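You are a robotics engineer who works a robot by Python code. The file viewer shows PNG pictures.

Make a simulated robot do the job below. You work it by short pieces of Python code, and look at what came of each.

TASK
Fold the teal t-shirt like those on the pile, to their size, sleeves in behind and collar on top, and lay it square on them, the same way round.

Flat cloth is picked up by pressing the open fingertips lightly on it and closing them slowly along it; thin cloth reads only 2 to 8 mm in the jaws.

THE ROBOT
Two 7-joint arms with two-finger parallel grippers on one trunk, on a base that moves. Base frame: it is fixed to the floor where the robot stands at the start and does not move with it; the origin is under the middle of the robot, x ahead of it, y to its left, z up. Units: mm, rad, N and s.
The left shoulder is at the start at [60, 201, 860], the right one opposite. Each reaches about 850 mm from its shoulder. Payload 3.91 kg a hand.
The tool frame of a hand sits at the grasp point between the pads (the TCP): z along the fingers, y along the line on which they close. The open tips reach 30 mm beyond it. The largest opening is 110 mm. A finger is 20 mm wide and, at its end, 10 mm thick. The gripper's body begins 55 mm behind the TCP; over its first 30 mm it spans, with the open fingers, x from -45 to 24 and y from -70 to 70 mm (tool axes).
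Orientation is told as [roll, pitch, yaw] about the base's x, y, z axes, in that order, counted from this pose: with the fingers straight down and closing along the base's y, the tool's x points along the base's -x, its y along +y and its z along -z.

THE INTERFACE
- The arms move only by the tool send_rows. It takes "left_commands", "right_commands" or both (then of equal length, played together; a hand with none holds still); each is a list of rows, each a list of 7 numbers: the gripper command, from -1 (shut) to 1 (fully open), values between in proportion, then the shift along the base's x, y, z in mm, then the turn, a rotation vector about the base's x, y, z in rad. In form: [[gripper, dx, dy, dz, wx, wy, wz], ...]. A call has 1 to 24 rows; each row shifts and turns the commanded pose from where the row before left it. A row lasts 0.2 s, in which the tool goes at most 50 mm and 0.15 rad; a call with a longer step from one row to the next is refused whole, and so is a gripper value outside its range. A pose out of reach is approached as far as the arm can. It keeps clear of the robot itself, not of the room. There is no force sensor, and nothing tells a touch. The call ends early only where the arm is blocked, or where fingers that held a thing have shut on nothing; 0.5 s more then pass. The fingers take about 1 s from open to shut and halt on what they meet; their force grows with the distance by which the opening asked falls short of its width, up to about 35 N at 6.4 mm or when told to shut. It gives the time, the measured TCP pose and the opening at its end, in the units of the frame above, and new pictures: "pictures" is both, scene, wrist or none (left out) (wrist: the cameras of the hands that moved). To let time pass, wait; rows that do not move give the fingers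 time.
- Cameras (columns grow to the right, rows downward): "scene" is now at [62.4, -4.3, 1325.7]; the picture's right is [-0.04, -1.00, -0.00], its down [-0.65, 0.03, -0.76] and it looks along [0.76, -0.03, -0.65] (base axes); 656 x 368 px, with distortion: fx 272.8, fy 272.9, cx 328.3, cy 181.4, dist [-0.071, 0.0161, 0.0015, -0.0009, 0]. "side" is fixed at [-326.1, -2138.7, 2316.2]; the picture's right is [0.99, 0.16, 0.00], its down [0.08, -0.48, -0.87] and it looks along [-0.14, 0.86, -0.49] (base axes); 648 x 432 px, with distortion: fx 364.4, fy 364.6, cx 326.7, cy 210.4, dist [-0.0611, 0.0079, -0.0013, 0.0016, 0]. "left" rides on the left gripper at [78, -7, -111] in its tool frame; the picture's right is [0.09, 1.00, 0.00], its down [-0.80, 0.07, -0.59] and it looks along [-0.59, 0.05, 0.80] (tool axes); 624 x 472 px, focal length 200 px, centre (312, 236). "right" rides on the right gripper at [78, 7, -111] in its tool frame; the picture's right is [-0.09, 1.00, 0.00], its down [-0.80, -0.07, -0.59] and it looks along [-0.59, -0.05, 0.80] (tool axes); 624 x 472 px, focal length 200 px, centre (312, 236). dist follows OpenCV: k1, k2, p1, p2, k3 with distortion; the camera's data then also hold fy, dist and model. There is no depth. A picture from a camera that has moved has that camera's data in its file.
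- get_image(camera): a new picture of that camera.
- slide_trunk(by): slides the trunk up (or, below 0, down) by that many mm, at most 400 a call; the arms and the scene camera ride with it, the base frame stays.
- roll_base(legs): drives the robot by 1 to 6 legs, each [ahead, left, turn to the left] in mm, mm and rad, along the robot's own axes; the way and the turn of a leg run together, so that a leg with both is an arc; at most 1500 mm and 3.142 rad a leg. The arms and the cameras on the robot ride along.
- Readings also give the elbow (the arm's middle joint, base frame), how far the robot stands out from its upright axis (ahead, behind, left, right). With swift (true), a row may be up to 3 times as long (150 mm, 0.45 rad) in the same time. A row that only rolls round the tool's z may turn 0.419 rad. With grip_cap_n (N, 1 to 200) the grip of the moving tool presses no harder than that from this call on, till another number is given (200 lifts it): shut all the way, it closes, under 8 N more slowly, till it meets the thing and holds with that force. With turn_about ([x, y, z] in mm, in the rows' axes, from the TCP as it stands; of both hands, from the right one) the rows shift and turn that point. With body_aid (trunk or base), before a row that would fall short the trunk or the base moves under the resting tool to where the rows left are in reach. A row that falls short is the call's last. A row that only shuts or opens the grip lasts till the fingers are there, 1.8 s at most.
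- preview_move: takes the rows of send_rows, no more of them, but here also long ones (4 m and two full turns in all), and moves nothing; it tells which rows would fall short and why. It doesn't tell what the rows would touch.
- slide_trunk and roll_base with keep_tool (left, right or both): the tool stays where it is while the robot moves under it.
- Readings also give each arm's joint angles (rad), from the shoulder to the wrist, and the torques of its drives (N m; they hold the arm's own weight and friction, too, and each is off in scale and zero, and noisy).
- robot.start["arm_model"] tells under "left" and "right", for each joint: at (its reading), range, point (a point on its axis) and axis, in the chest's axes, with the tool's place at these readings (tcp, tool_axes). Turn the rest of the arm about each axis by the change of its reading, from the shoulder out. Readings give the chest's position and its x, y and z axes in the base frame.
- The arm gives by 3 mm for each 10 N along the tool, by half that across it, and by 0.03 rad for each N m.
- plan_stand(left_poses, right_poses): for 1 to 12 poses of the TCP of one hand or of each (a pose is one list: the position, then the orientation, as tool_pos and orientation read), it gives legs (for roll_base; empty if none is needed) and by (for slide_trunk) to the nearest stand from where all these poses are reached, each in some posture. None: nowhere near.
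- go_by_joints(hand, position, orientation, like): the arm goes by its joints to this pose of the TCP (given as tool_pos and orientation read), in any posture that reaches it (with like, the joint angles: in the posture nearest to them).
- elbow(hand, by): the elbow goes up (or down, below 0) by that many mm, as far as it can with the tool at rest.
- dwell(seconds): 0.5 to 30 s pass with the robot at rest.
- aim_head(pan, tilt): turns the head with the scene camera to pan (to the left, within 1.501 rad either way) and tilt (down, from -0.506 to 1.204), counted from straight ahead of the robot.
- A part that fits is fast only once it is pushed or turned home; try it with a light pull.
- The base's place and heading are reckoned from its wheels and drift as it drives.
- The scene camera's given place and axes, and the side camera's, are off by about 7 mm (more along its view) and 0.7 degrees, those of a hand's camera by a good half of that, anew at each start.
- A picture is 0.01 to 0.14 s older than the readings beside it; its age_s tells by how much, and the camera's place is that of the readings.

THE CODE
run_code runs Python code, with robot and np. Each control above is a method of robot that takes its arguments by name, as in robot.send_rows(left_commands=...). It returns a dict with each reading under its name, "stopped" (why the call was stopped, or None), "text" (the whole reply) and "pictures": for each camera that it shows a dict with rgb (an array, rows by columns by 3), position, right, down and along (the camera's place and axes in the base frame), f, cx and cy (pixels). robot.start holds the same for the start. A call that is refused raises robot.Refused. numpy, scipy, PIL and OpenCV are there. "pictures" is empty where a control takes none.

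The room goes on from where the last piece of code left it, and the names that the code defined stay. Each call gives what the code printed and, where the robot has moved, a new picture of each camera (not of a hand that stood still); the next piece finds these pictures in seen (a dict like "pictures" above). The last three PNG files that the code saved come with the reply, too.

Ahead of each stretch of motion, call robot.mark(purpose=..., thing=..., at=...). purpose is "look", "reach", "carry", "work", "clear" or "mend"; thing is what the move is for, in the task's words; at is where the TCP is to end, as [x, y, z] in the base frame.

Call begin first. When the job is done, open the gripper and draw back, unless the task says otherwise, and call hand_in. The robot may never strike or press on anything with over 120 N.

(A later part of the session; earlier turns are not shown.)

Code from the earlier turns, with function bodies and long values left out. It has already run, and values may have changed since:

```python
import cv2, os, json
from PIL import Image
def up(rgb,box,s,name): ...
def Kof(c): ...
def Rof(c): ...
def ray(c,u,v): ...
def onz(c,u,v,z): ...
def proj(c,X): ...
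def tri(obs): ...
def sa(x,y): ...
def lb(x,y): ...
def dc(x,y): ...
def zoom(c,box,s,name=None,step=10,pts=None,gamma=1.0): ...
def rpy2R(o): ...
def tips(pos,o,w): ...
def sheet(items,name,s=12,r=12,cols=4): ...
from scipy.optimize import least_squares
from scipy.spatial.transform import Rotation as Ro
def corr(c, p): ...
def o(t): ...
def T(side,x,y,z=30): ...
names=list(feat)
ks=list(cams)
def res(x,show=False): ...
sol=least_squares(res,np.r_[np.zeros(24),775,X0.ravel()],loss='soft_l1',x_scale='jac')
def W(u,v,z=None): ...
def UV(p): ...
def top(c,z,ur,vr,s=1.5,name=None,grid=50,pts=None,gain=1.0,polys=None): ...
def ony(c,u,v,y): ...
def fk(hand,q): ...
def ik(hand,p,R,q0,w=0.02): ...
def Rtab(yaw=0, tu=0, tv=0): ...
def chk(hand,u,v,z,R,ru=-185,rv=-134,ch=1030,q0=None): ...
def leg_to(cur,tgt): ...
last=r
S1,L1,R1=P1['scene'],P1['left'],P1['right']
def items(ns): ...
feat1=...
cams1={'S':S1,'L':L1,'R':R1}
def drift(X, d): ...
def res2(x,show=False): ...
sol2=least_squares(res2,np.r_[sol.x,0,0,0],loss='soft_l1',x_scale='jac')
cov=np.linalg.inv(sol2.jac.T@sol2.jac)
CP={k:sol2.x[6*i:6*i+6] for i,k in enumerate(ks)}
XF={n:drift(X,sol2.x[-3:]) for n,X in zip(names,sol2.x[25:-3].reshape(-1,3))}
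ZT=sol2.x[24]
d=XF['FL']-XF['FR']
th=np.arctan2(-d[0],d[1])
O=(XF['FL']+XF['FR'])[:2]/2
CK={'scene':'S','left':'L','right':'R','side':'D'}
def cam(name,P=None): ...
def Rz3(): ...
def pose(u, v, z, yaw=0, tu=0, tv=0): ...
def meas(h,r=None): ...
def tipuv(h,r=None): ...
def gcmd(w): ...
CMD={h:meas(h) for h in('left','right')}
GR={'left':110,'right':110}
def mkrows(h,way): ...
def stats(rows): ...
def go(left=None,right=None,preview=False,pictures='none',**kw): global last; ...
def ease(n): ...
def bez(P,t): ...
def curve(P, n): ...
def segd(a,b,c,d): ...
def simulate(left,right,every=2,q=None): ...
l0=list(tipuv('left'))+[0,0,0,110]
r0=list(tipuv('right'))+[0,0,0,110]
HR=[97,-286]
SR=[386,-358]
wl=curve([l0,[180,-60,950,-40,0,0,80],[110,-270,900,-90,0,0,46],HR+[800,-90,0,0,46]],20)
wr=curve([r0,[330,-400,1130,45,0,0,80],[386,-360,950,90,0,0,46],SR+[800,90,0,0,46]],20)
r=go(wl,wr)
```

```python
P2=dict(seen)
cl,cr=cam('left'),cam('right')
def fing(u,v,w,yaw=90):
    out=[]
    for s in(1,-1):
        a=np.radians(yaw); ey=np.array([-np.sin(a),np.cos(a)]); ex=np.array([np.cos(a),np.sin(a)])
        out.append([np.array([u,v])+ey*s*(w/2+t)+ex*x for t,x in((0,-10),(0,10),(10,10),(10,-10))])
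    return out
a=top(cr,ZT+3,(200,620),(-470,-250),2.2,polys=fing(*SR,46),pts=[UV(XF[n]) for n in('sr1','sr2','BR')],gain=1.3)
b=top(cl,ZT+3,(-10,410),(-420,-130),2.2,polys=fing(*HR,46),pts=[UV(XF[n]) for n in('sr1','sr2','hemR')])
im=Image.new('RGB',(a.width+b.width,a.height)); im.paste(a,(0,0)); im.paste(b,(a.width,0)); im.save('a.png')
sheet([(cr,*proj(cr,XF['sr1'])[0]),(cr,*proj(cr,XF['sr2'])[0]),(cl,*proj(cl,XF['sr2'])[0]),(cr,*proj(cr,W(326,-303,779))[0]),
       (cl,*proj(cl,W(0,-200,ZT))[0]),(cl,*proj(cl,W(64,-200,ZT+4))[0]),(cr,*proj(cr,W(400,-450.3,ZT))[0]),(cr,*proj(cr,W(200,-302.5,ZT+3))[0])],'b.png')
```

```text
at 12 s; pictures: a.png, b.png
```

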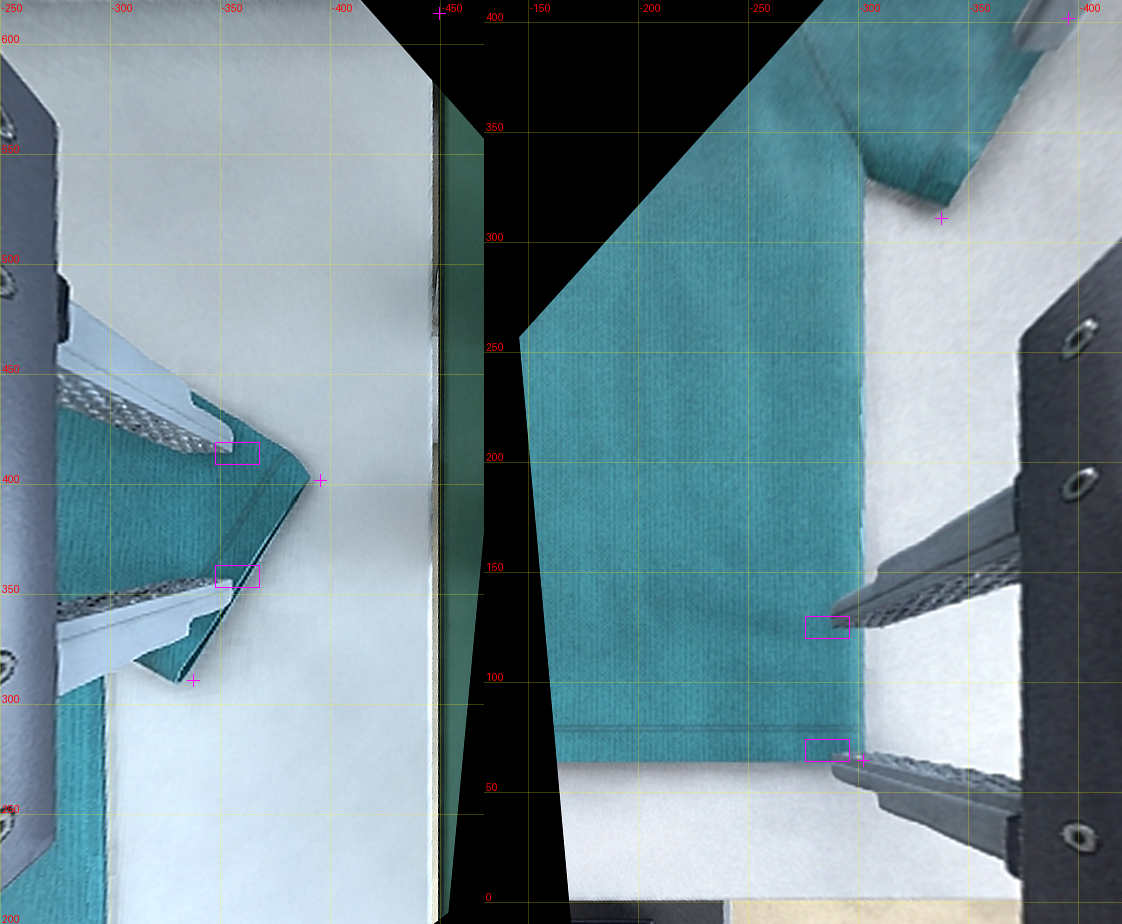

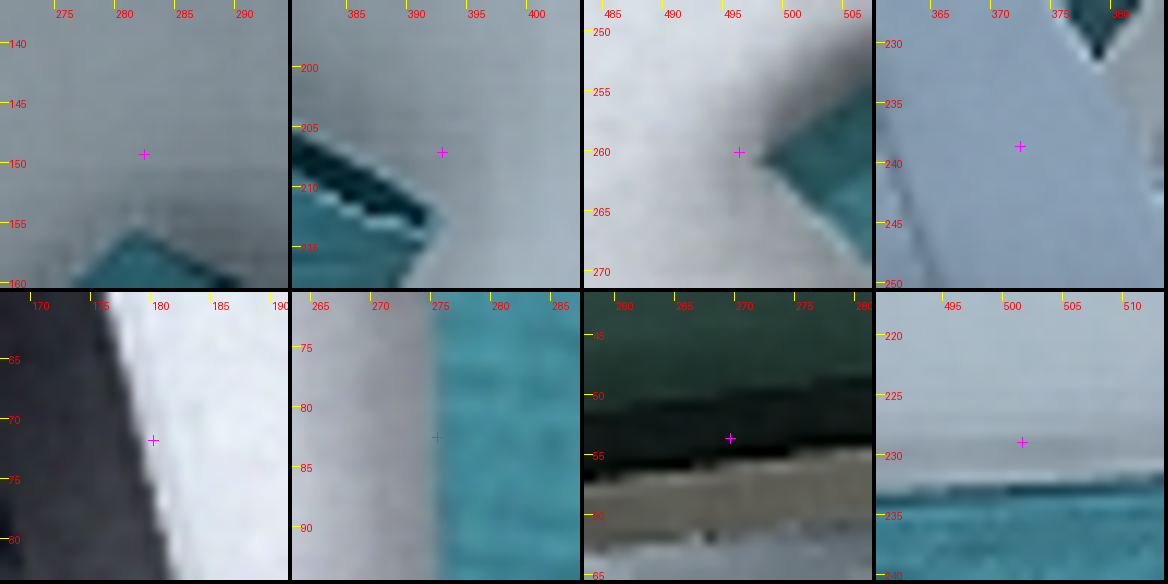

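```python
def edgepts(c,A,B,n=12,hw=9):
    out=[]
    g=c['rgb'].astype(np.float32)
    for t in np.linspace(0,1,n):
        X=A+(B-A)*t; p=proj(c,X)[0]; d=proj(c,X+(B-A)*1e-3)[0]-p; d/=np.linalg.norm(d); nn=np.array([-d[1],d[0]])
        s=np.arange(-hw,hw+.01,.25); acc=0
        for k in(-2,-1,0,1,2):
            q=(p+k*d)[None]+s[:,None]*nn
            acc=acc+cv2.remap(g,q[:,0].astype(np.float32)[None],q[:,1].astype(np.float32)[None],cv2.INTER_LINEAR)[0]
        gr=np.abs(np.gradient(acc[:,0])); gr=np.convolve(gr,np.ones(5),'same'); out.append(p+s[np.argmax(gr)]*nn)
    return np.array(out)
lines=[('L','FL','FR',edgepts(cl,W(0,-160,ZT),W(0,-228,ZT),4,4)),('L','hemL','hemR',edgepts(cl,W(64,-170,778),W(64,-280,778),4,4)),
       ('R','FR','BR',edgepts(cr,W(250,-447,ZT),W(550,-447,ZT),6,2.5))]
feat2={'sr1':[('R',282,155.3)],'sr2':[('R',393,212.7),('L',498,260.7)]}
cams2={'L':P2['left'],'R':P2['right']}
def res3(x,show=False):
    r=list(res2(x)); d=x[-3:]
    cc={k:corr(cams2[k],x[6*i:6*i+6]) for i,k in enumerate(ks) if k in cams2}
    X={n:drift(v,d) for n,v in zip(names,x[25:-3].reshape(-1,3))}
    for n,ob in feat2.items():
        for k,u,v in ob:
            e=proj(cc[k],X[n])[0]-[u,v]; r+=list(e/1.0)
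            if show: print(n,k,e.round(1),X[n].round(1))
    for k,a,b,pts in lines:
        C=cc[k]['position']; nrm=np.cross(X[a]-C,X[b]-C); nrm/=np.linalg.norm(nrm)
        e=np.array([200*nrm@ray(cc[k],*p) for p in pts]); r+=list(e/1.5)
        if show: print(k,a,b,e.round(1))
    return np.array(r)
sol3=least_squares(res3,sol2.x,loss='soft_l1',x_scale='jac')
res3(sol3.x,True); print(sol3.x[:24].reshape(4,6).round(4),sol3.x[24],sol3.x[-3:],sol2.cost,sol3.cost)
cov=np.linalg.inv(sol3.jac.T@sol3.jac); print(np.sqrt(cov[24,24]))
XF3={n:drift(X,sol3.x[-3:]) for n,X in zip(names,sol3.x[25:-3].reshape(-1,3))}
print({n:(UV(X).round(1),X[2].round(1)) for n,X in XF3.items()})
```

```text
sr1 R [ 0.3 -0.4] [ 975.5 -406.7  780.9]
sr2 R [ 0.3 -0.8] [ 875.  -368.6  783.1]
sr2 L [ 0.1 -0.1] [ 875.  -368.6  783.1]
L FL FR [-2.5  0.3  0.2  0.1]
L hemL hemR [0.  0.2 0.3 0.2]
R FR BR [-0.8 -0.8 -0.2 -0.4  1.1 -0.1]
[[-6.56560e+00  2.83340e+00  1.38553e+01  0.00000e+00 -1.56000e-02
  -2.30000e-03]
 [ 4.59600e-01 -3.16890e+00 -9.64360e+00 -3.40000e-03  1.20000e-03
  -5.00000e-03]
 [ 1.39410e+00  1.42490e+00  3.55470e+00  5.00000e-04  1.10000e-03
  -1.50000e-03]
 [ 5.27500e-01  3.33900e-01 -1.45430e+00 -3.00000e-04  2.00000e-04
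   2.00000e-03]] 777.4237398628452 [-7.94551952  3.4510589   0.00812835] 20.533345445565924 26.31400926702689
1.5535986370133452
{'FL': (array([ -1.1, 449.9]), np.float64(777.4)), 'FLb': (array([ -4.5, 446.2]), np.float64(755.5)), 'FR': (array([   1. , -448.8]), np.float64(777.2)), 'hemR': (array([  64.5, -301.5]), np.float64(779.5)), 'hemL': (array([63.4, 32.8]), np.float64(781.9)), 'k1': (array([138.6, 194.5]), np.float64(825.9)), 'k2': (array([116.1, 121.1]), np.float64(835.0)), 'k3': (array([ 96.9, 169. ]), np.float64(832.9)), 'ban1': (array([148.7, 515.6]), np.float64(775.9)), 'ban2': (array([508.1, 512.5]), np.float64(783.7)), 'yel': (array([  24.8, -482.5]), np.float64(779.7)), 'neckF': (array([171.6, 274.6]), np.float64(828.3)), 'neckN': (array([ 70.1, 271.8]), np.float64(829.3)), 'sl1': (array([398.4, 126.4]), np.float64(782.6)), 'sl2': (array([309. ,  71.1]), np.float64(783.1)), 'sr1': (array([ 401.6, -392.7]), np.float64(780.9)), 'sr2': (array([ 310.5, -335.6]), np.float64(783.1)), 'BR': (array([ 613.5, -446.4]), np.float64(777.5)), 'BL': (array([614.9, 453.7]), np.float64(777.4))}
at 12 s; pictures: none, as the robot has not moved
```

```python
CP={k:sol3.x[6*i:6*i+6] for i,k in enumerate(ks)}; XF=XF3; ZT=sol3.x[24]
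SR=[387,-356]; HR=[98,-286]
def hold(h,n,w=None): return [(CMD[h],GR[h] if w is None else w)]*n
wl=[(pose(*HR,z,-90),46) for z in(790,783,779,777.5,777.5)]
wr=[(pose(*SR,z,90),46) for z in(790,783,779,777.5,777.5)]
r=go(wl,wr)
```

```text
{'left_commands': (5, np.float64(10.0), np.float64(0.0)), 'right_commands': (5, np.float64(10.2), np.float64(0.0))}
left tip [  96.6 -285.7  782.4] err [-1.3  0.1  4.9] [-0.003  0.005 -0.001] w 45.6 tq [-3.35, -9.76, 0.93, -2.46, 0.1, -0.23, 0.04]
right tip [ 385.8 -354.7  782.3] err [-1.4  1.   4.8] [ 0.002  0.    -0.001] w 45.2 tq [-4.54, -14.01, 1.68, -3.06, -0.03, -0.14, -0.02]
at 13 s; pictures: scene, right, left, side
```

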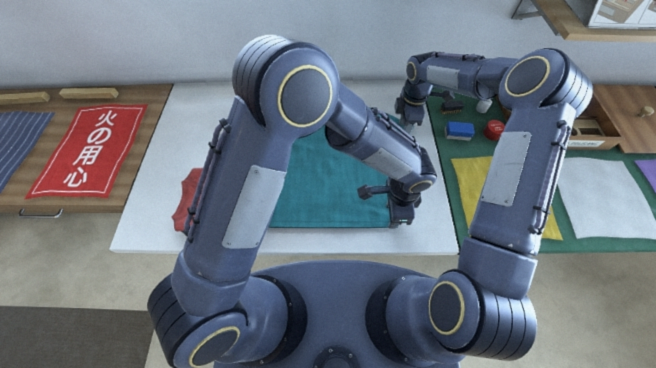

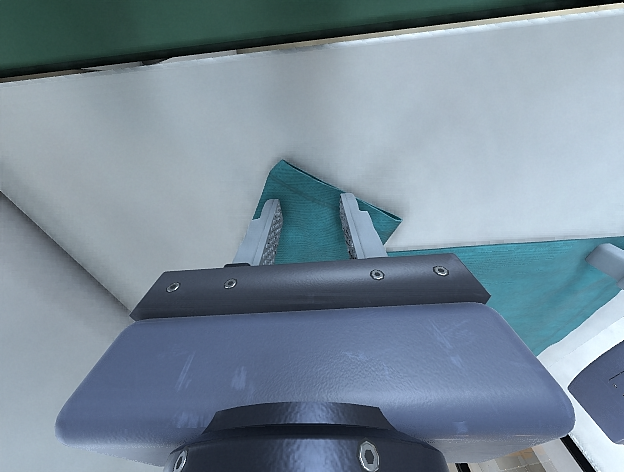

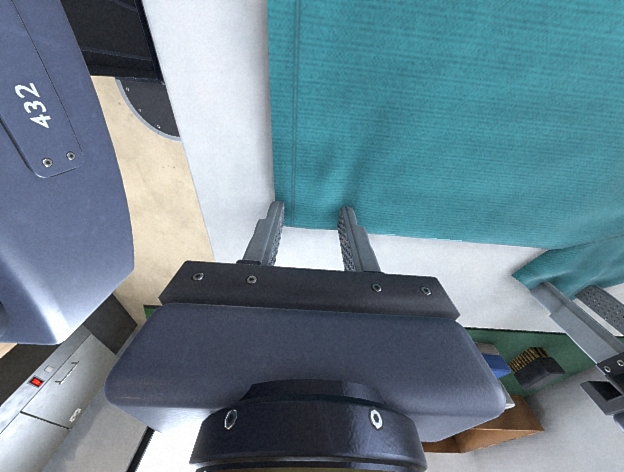

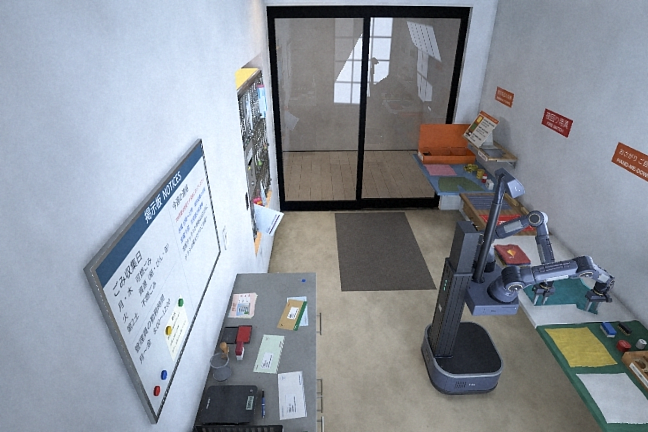

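```python
robot.mark(purpose='work',thing='teal t-shirt, pinch right sleeve and hem corner',at=[float(x) for x in pose(*SR,779,90)[0]])
ws=[41,36,31,26,21,16,11,5,0,0,0]
wl=[(pose(*HR,779,-90),w) for w in ws]
wr=[(pose(*SR,779,90),w) for w in ws]
r=go(wl,wr)
def crops(name='a.png',box=(170,100,470,300),s=2.2,which=('left','right'),P=None):
    P=P or {k:robot.get_image(camera=k)['pictures'][k] for k in which}
    ims=[zoom(P[k],box,s,step=0,gamma=0.8) for k in which]
    im=Image.new('RGB',(sum(i.width for i in ims),ims[0].height)); x=0
    for i in ims: im.paste(i,(x,0)); x+=i.width
    im.save(name); return P
crops();
```

```text
{'left_commands': (11, np.float64(1.5), np.float64(0.0)), 'right_commands': (11, np.float64(1.5), np.float64(0.0))}
left tip [  97.2 -285.9  782.6] err [-1.   0.   3.6] [-0.004 -0.005  0.003] w 3.4 tq [-3.65, -10.28, 0.93, -1.82, 0.24, 0.21, 0.07]
right tip [ 385.3 -354.7  782.6] err [-1.8  0.9  3.6] [ 0.004  0.003 -0.003] w 3.7 tq [-5.26, -16.37, 2.23, -3.54, -0.08, -0.15, 0.0]
at 16 s; pictures: scene, right, left, side, a.png
```

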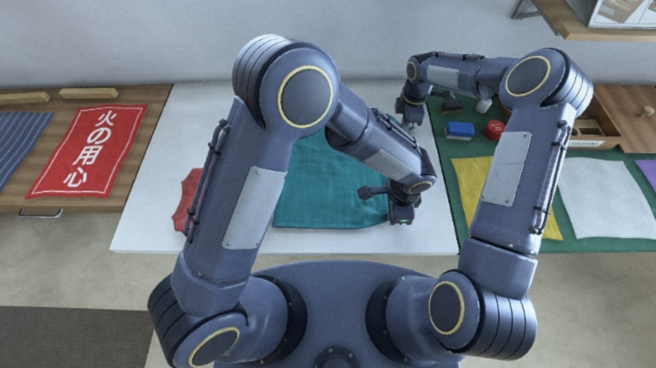

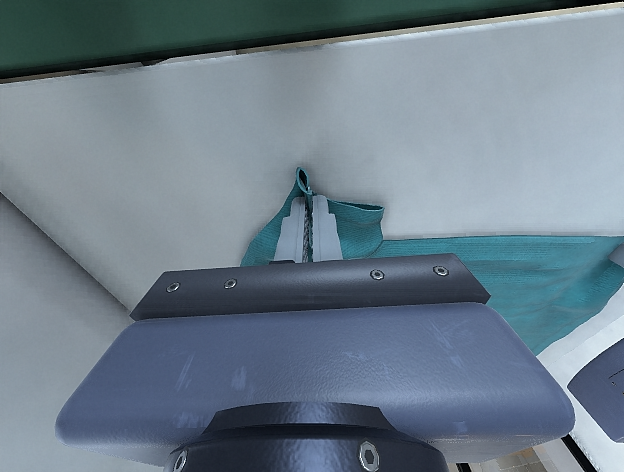

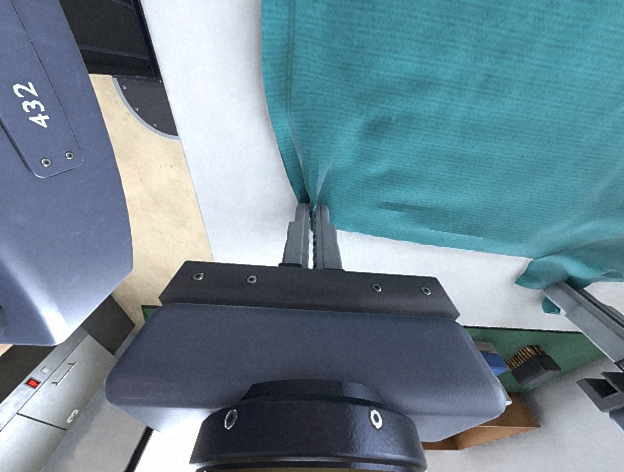

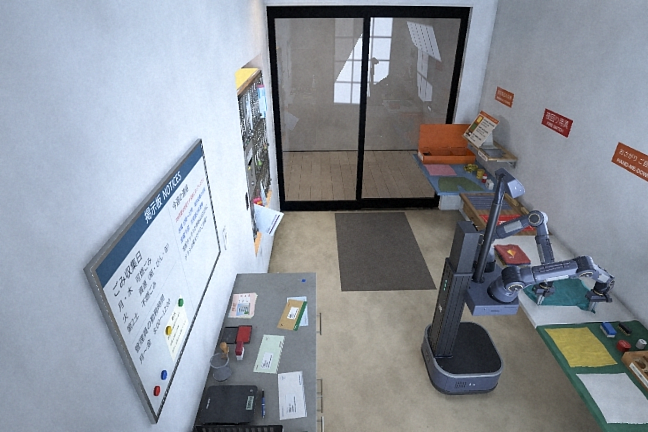

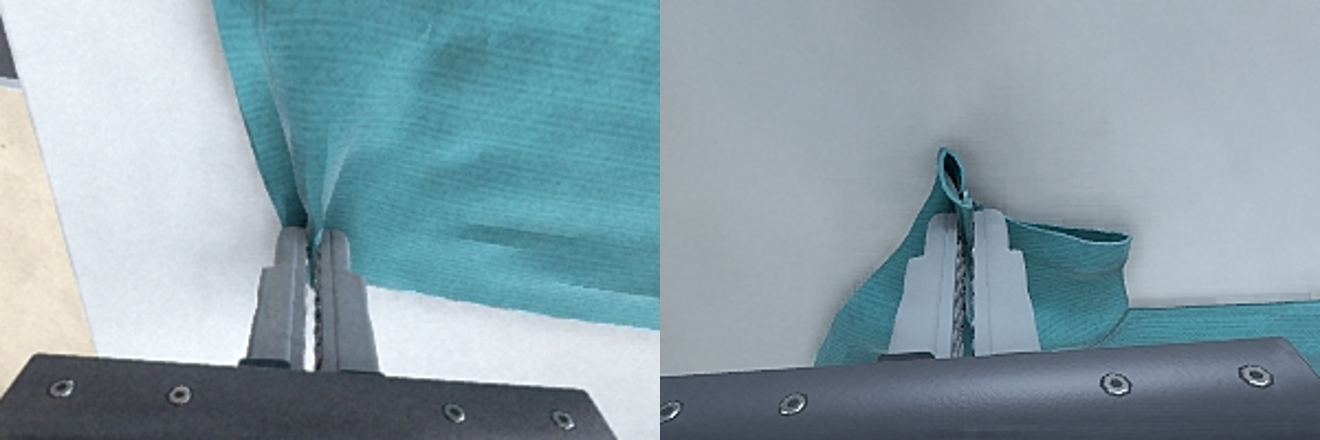

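```python
ZC=783.0; VC=-134.5
def arc(u0,v0,v1,z1,yaw,tv1,tu1,n,k=0.88,t0=0.0,t1=1.0,u1=None,w=0):
    out=[]; vm=(v0+v1)/2; Rr=abs(v1-v0)/2
    u1=u0 if u1 is None else u1
    for t in t0+(t1-t0)*ease(n):
        ph=np.pi*t
        out.append((pose(u0+(u1-u0)*t,vm+(v0-vm)*np.cos(ph),ZC+k*Rr*np.sin(ph)+(z1-ZC)*t,yaw,tu1*t*t,tv1*t),w))
    return out
wl=arc(98,-286,-176,799,-90,45,0,16,t1=0.88)
wr=arc(387,-356,-104,803,90,38,-10,16,t1=0.88)
simulate(arc(98,-286,-176,799,-90,45,0,16),arc(387,-356,-104,803,90,38,-10,16),every=3)
r=go(arc(98,-286,-176,799,-90,45,0,16),arc(387,-356,-104,803,90,38,-10,16),preview=True)
if 'every row is in reach' in r['text']:
    robot.mark(purpose='work',thing='teal t-shirt, fold right side in',at=[float(x) for x in pose(387,-104,803,90,-10,38)[0]])
    r=go(wl,wr)
```

```text
0 d 174 [np.float64(0.0), np.float64(0.0)] [-0.8  1.1  0.2  1.7 -0.6  0.7 -0.2] [ 0.1  1.   0.2  1.2 -0.6  1.  -1.2]
3 d 190 [np.float64(0.0), np.float64(0.0)] [-0.7  0.9  0.2  1.9 -0.6  0.6 -0.2] [-0.   0.9  0.2  1.2 -0.7  1.2 -1.1]
6 d 211 [np.float64(0.0), np.float64(0.0)] [-0.5  0.8  0.3  2.  -0.6  0.4 -0.3] [-0.2  1.   0.1  1.1 -0.7  1.4 -1. ]
9 d 195 [np.float64(0.0), np.float64(0.0)] [-0.2  0.7  0.4  2.2 -0.6  0.2 -0.5] [-0.5  1.2  0.1  0.9 -0.8  1.5 -0.9]
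12 d 171 [np.float64(0.0), np.float64(0.0)] [ 0.1  0.8  0.5  2.3 -0.7  0.  -0.6] [-0.6  1.4  0.   0.6 -0.8  1.6 -0.8]
15 d 158 [np.float64(0.0), np.float64(0.0)] [ 0.3  0.9  0.5  2.3 -0.8 -0.  -0.7] [-0.6  1.6 -0.   0.5 -0.9  1.6 -0.8]
{'left_commands': (16, np.float64(15.2), np.float64(0.061)), 'right_commands': (16, np.float64(32.3), np.float64(0.054))}
every row is in reach
{'left_commands': (16, np.float64(13.4), np.float64(0.054)), 'right_commands': (16, np.float64(28.4), np.float64(0.047))}
left tip [  97.1 -177.6  816.4] err [-1.5  2.1  1.4] [-0.003 -0.003  0.003] w 3.4 tq [-5.12, -8.64, 3.11, 0.25, 0.04, -0.75, -0.05]
right tip [ 384.5 -110.   842.9] err [-3.   2.4  1.5] [-0.002  0.003  0.   ] w 3.7 tq [-5.46, -21.59, 0.6, -5.42, -0.74, -0.01, 0.03]
at 20 s; pictures: scene, right, left, side
```

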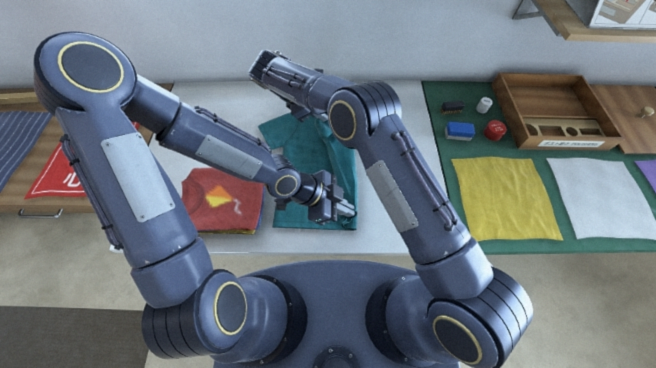

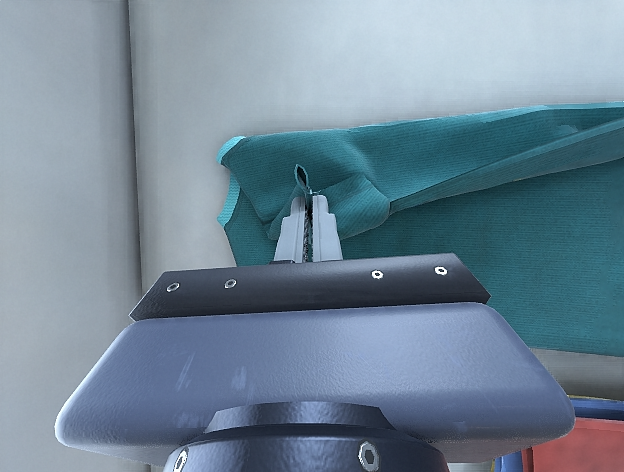

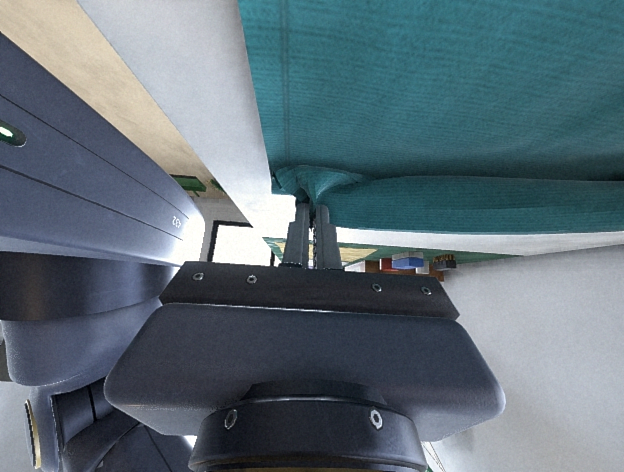

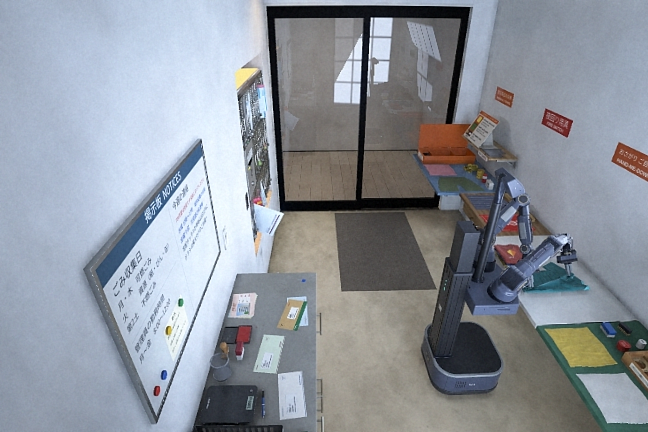

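```python
def both(ims,name):
    im=Image.new('RGB',(sum(i.width for i in ims),max(i.height for i in ims))); x=0
    for i in ims: im.paste(i,(x,0)); x+=i.width
    im.save(name)
ref=[[(64,-224.5),(500,-224.5),(500,-44.5),(64,-44.5)]]
both([top(cam('scene'),ZC,(20,560),(-290,80),1.7,polys=ref,gain=1.3),top(cam('right'),ZC,(20,560),(-290,80),1.7,polys=ref,gain=1.3)],'a.png')
zoom(seen['right'],(200,80,624,300),3,'b.png',step=0,gamma=.7); zoom(seen['left'],(230,120,624,280),3,'c.png',step=0,gamma=.6)
```

```text
at 20 s; pictures: a.png, b.png, c.png
```

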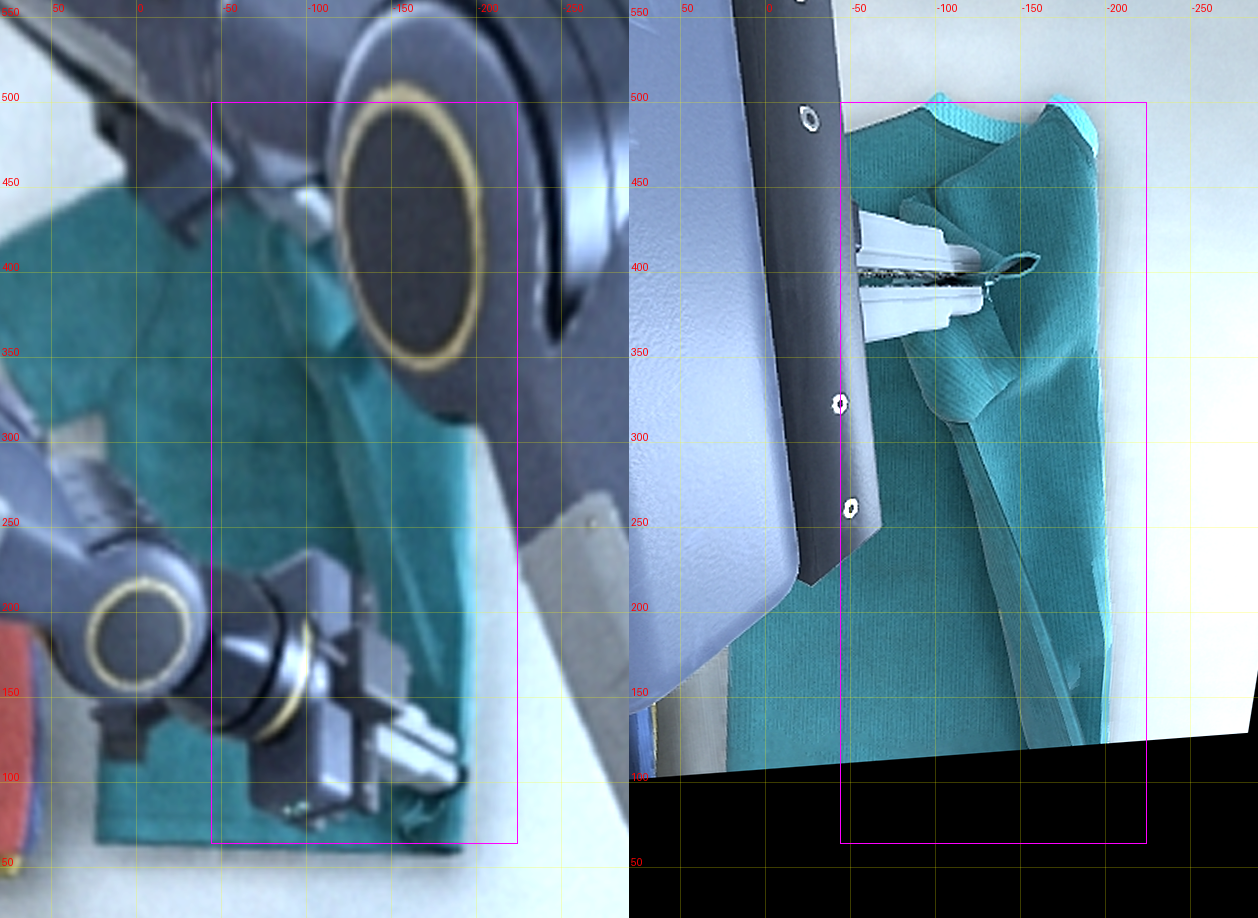

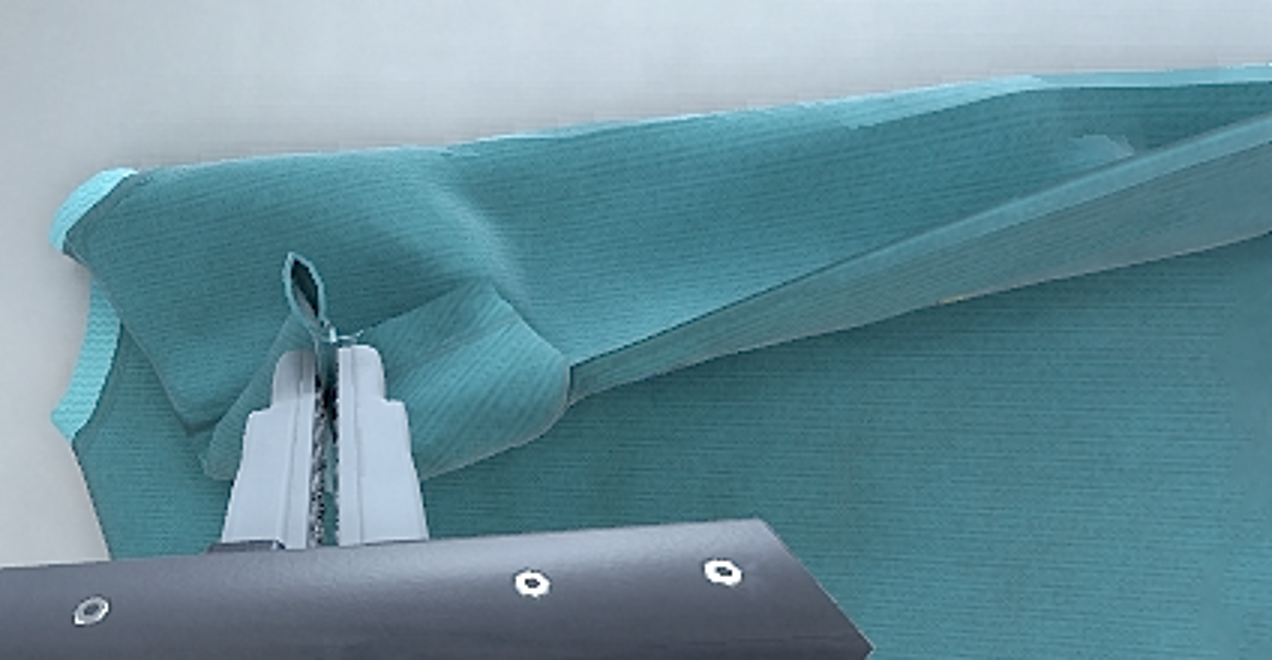

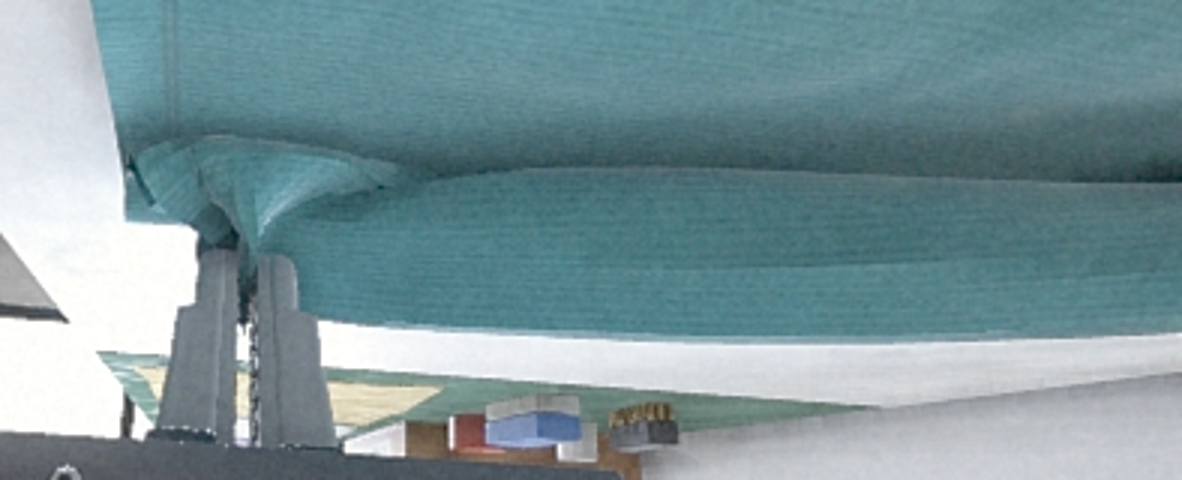

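```python
def curve2(P,n,w=None):
    return [(pose(*b[:6]),(b[6] if w is None else w)) for b in (bez(P,t) for t in ease(n))]
wl=curve2([[98,-180,815,-90,0,39.6],[98,-215,850,-90,0,26],[97,-255,828,-90,0,8],[96,-297,785,-90,0,0]],14,0)
wr=curve2([[387,-112,841,90,-7.7,33.4],[387,-215,935,90,-4,22],[385,-290,872,90,0,8],[383,-374,785,90,0,0]],14,0)
wl+=[(pose(96,-297,781,-90),w) for w in(0,10,20,30,40,46,46)]
wr+=[(pose(383,-374,781,90),w) for w in(0,10,20,30,40,46,46)]
robot.mark(purpose='mend',thing='teal t-shirt, lay right flap back flat',at=[float(x) for x in pose(383,-374,781,90)[0]])
r=go(wl,wr)
both([top(cam('left'),ZC,(20,560),(-430,80),1.2,gain=1.1),top(cam('right'),ZC,(20,560),(-430,80),1.2,gain=1.3)],'a.png')
```

```text
{'left_commands': (21, np.float64(13.4), np.float64(0.068)), 'right_commands': (21, np.float64(26.5), np.float64(0.058))}
left tip [  94.8 -296.4  782.9] err [-1.4  0.3  1.9] [ 0.004 -0.003 -0.001] w 45.9 tq [-3.81, -12.18, 1.57, -2.63, 0.16, -0.26, 0.06]
right tip [ 381.4 -373.2  782.8] err [-1.7  0.3  1.8] [ 0.005 -0.001  0.001] w 45.9 tq [-5.43, -16.88, 2.51, -3.41, 0.03, 0.08, -0.01]
at 35 s; pictures: scene, right, left, side, a.png
```

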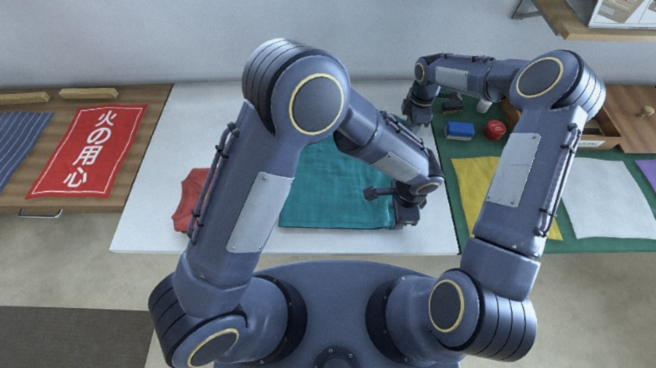

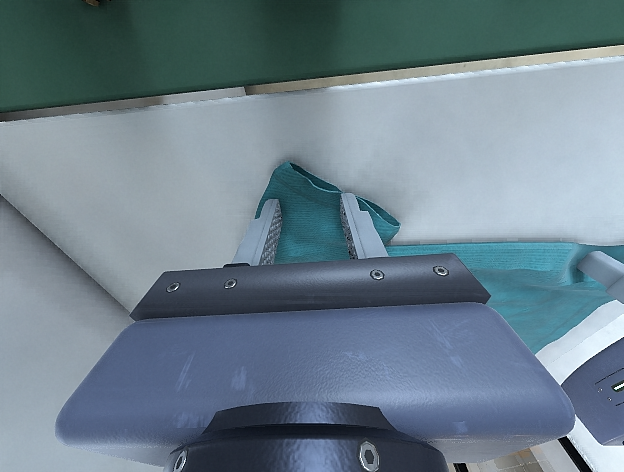

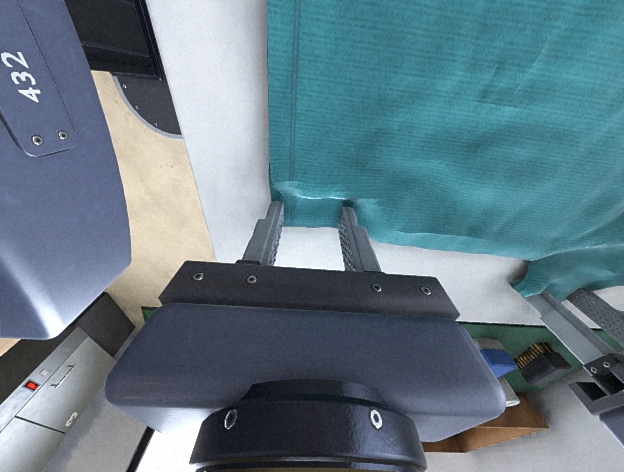

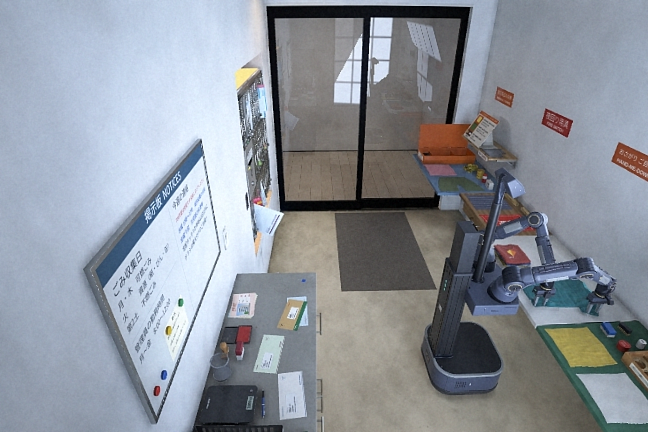

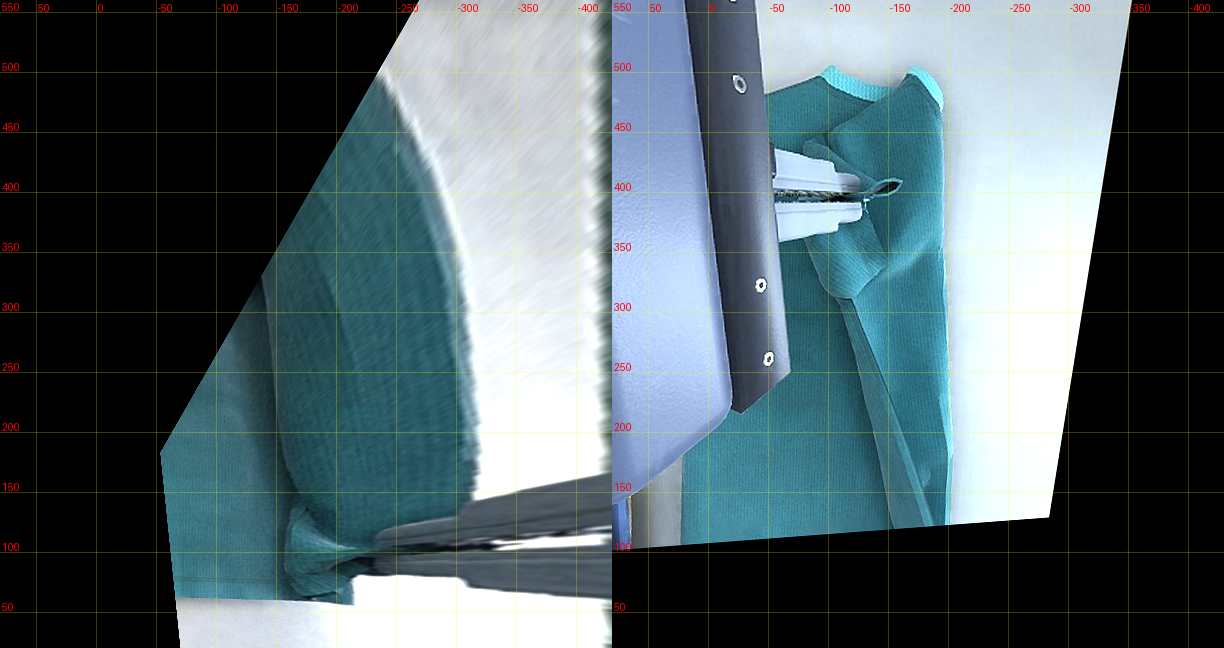

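```python
def fresh(*ks_):
    return {k:robot.get_image(camera=k)['pictures'][k] for k in ks_}
both([top(cam('left'),ZC,(20,480),(-420,-130),2.0,gain=1.1,grid=20),top(cam('right'),ZC,(100,560),(-440,-250),2.0,gain=1.3,grid=20)],'a.png')
top(cam('scene'),ZC,(20,560),(-430,80),1.6,'b.png',gain=1.2)
```

```text
at 35 s; pictures: a.png, b.png
```

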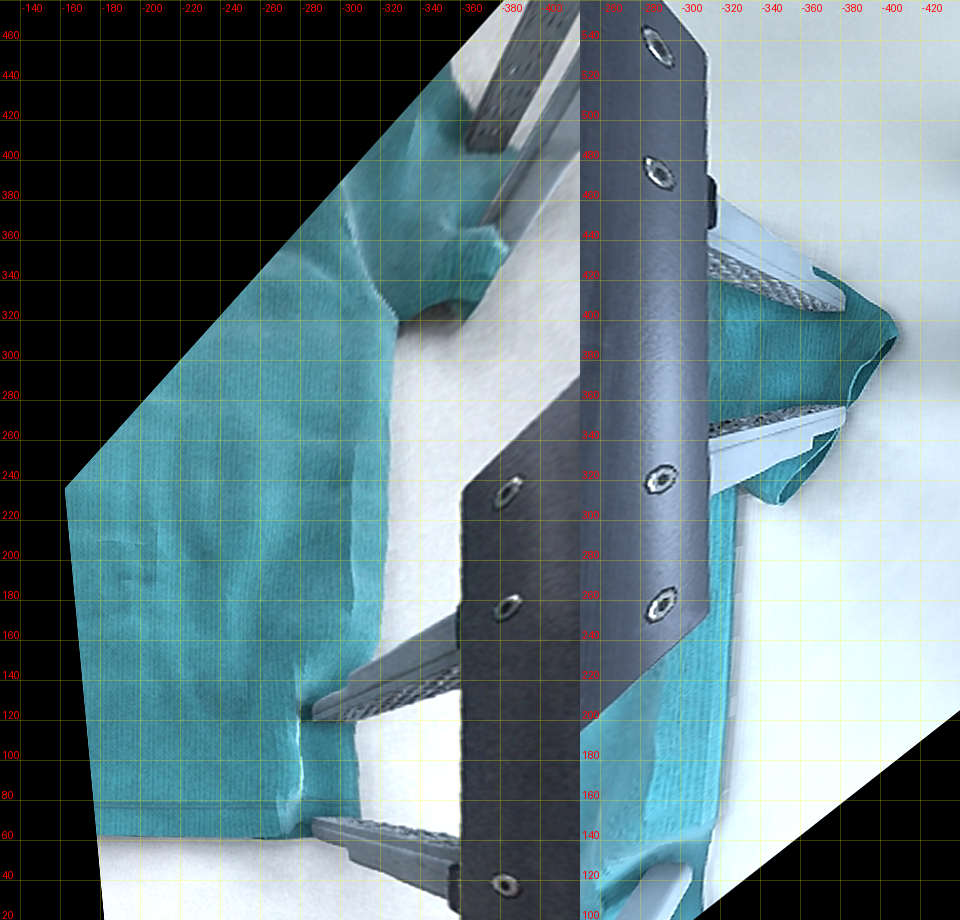

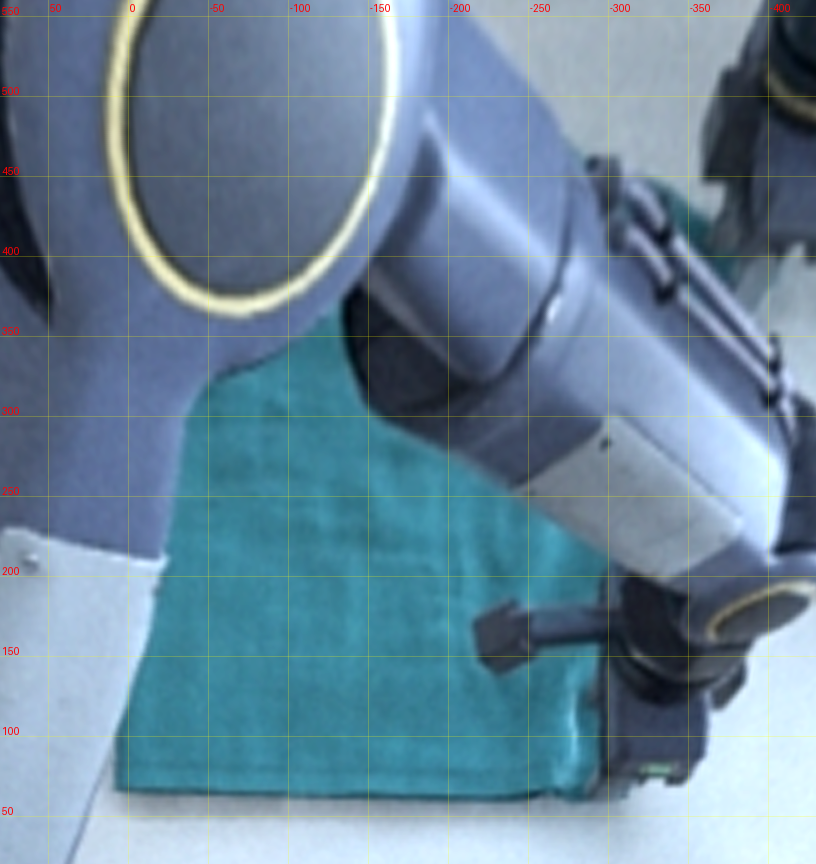

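```python
wl=curve2([[96,-297,781,-90,0,0,46],[96,-297,815,-88,0,0,46],[86,-300,812,-30,0,0,36],[82,-300,800,0,0,0,36]],12)
wr=curve2([[383,-374,781,90,0,0,46],[383,-374,818,88,0,0,46],[388,-380,814,30,0,0,36],[388,-380,800,0,0,0,36]],12)
print(stats(mkrows('left',wl)))
wl=curve2([[96,-297,781,-90,0,0,46],[96,-297,815,-80,0,0,46],[86,-300,812,-25,0,0,36],[82,-300,800,0,0,0,36]],17)
wr=curve2([[383,-374,781,90,0,0,46],[383,-374,818,80,0,0,46],[388,-380,814,25,0,0,36],[388,-380,800,0,0,0,36]],17)
r=go(wl,wr,preview=True)
if 'every row is in reach' in r['text']:
    robot.mark(purpose='mend',thing='teal t-shirt, new pinch on right sleeve and hem corner',at=[float(x) for x in pose(388,-380,781)[0]])
    r=go(wl,wr)
    F=fresh('left','right','scene')
    both([top(cam('left',F),ZC,(20,200),(-420,-130),2.2,gain=1.1,grid=20,polys=fing(82,-300,36,0)),top(cam('right',F),ZC,(240,520),(-460,-180),2.2,gain=1.3,grid=20,polys=fing(388,-380,36,0))],'a.png')
```

```text
(12, np.float64(5.8), np.float64(0.207))
{'left_commands': (17, np.float64(4.1), np.float64(0.141)), 'right_commands': (17, np.float64(4.5), np.float64(0.141))}
every row is in reach
{'left_commands': (17, np.float64(4.1), np.float64(0.141)), 'right_commands': (17, np.float64(4.5), np.float64(0.141))}
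left tip [  81.2 -299.   801.2] err [-1.1  0.8  1.2] [ 0.002 -0.002 -0.001] w 37.1 tq [-3.73, -11.81, -0.11, -4.28, 0.31, -0.02, 0.12]
right tip [ 386.8 -379.   800.6] err [-1.3  0.7  0.6] [0.001 0.003 0.003] w 38.1 tq [-5.93, -18.28, 1.43, -4.91, 0.0, 0.09, -0.08]
at 39 s; pictures: scene, right, left, side, a.png
```

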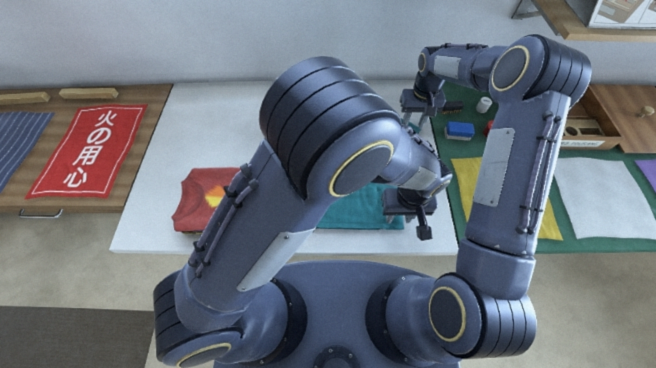

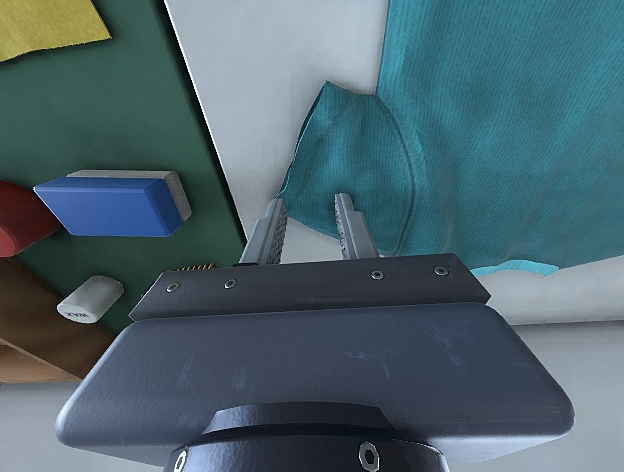

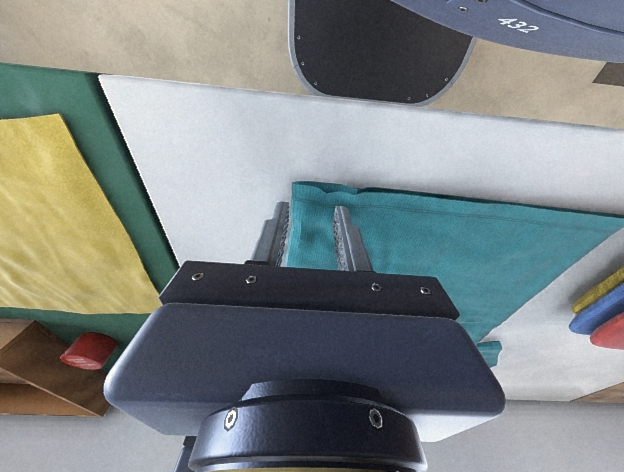

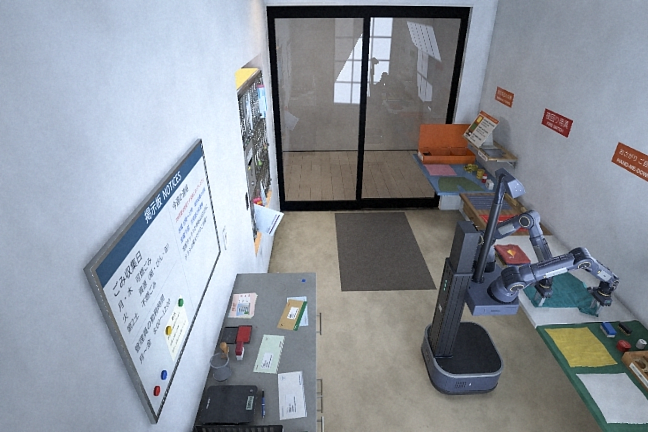

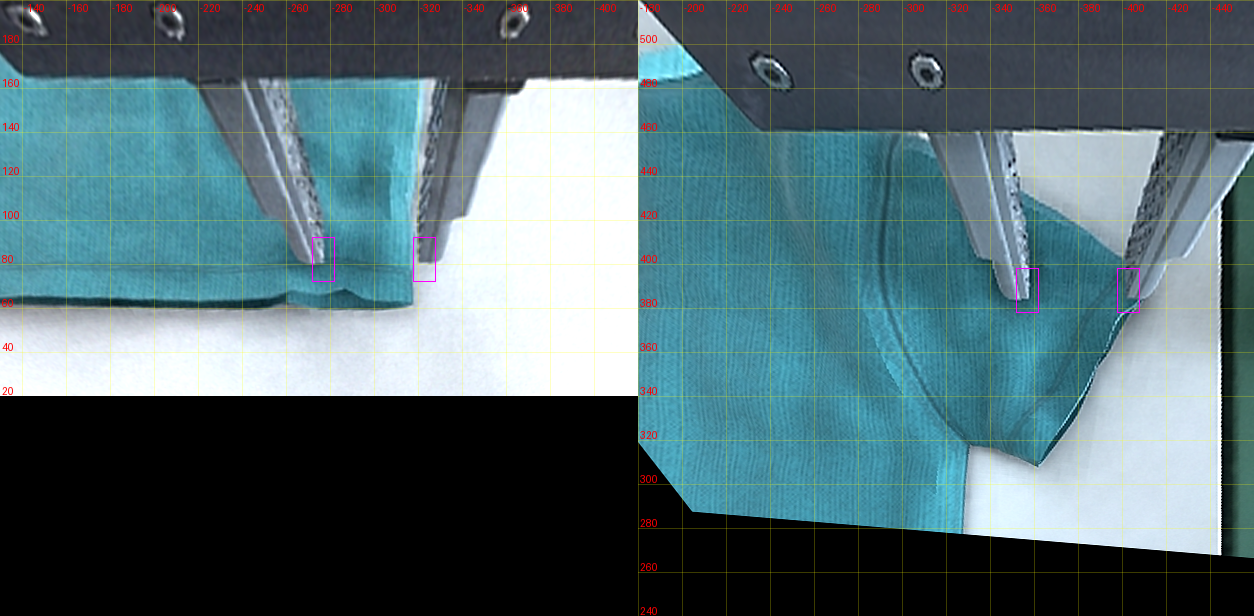

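```python
both([top(cam('right'),ZC,(240,560),(-460,-40),1.6,gain=1.3,grid=20),top(cam('left'),ZC,(20,400),(-350,100),1.4,gain=1.1,grid=20)],'a.png')
print(last['text'])
```

```text
t: 39.0
left_tool_pos: [642.9, -377.8, 831.2]
left_orientation: [0.002, -0.002, 0.197]
left_grip_width: 37.1
left_joint angles: [-1.122, 1.052, -0.194, 1.703, -0.035, 0.689, 1.028]
left_joint torques: [-3.73, -11.81, -0.11, -4.28, 0.31, -0.02, 0.12]
left_elbow: [505.0, -231.0, 1278.0]
right_tool_pos: [958.4, -396.2, 830.6]
right_orientation: [0.002, 0.003, 0.201]
right_grip_width: 38.1
right_joint angles: [0.01, 0.967, -0.098, 1.19, -0.323, 0.99, 0.112]
right_joint torques: [-5.93, -18.28, 1.43, -4.91, 0.0, 0.09, -0.08]
right_elbow: [709.0, -476.0, 1209.0]
left joints allow a turn about the tool's z of: [4.887, -2.618]
right joints allow a turn about the tool's z of: [2.793, -3.491]
trunk travel left (down, up): [-473.0, 117.0]
robot x, y, heading: [325.4, -273.7, 0.209]
stands out: [640.0, 290.0, 300.0, 330.0]
chest position: [326.4, -279.0, 1029.2]
chest axes: [[0.9802, 0.1979, -0.0021], [-0.1979, 0.9802, 0.0012], [0.0023, -0.0007, 1.0]]
head pan, tilt: [-0.002, 1.072]
at 39 s; pictures: a.png
```

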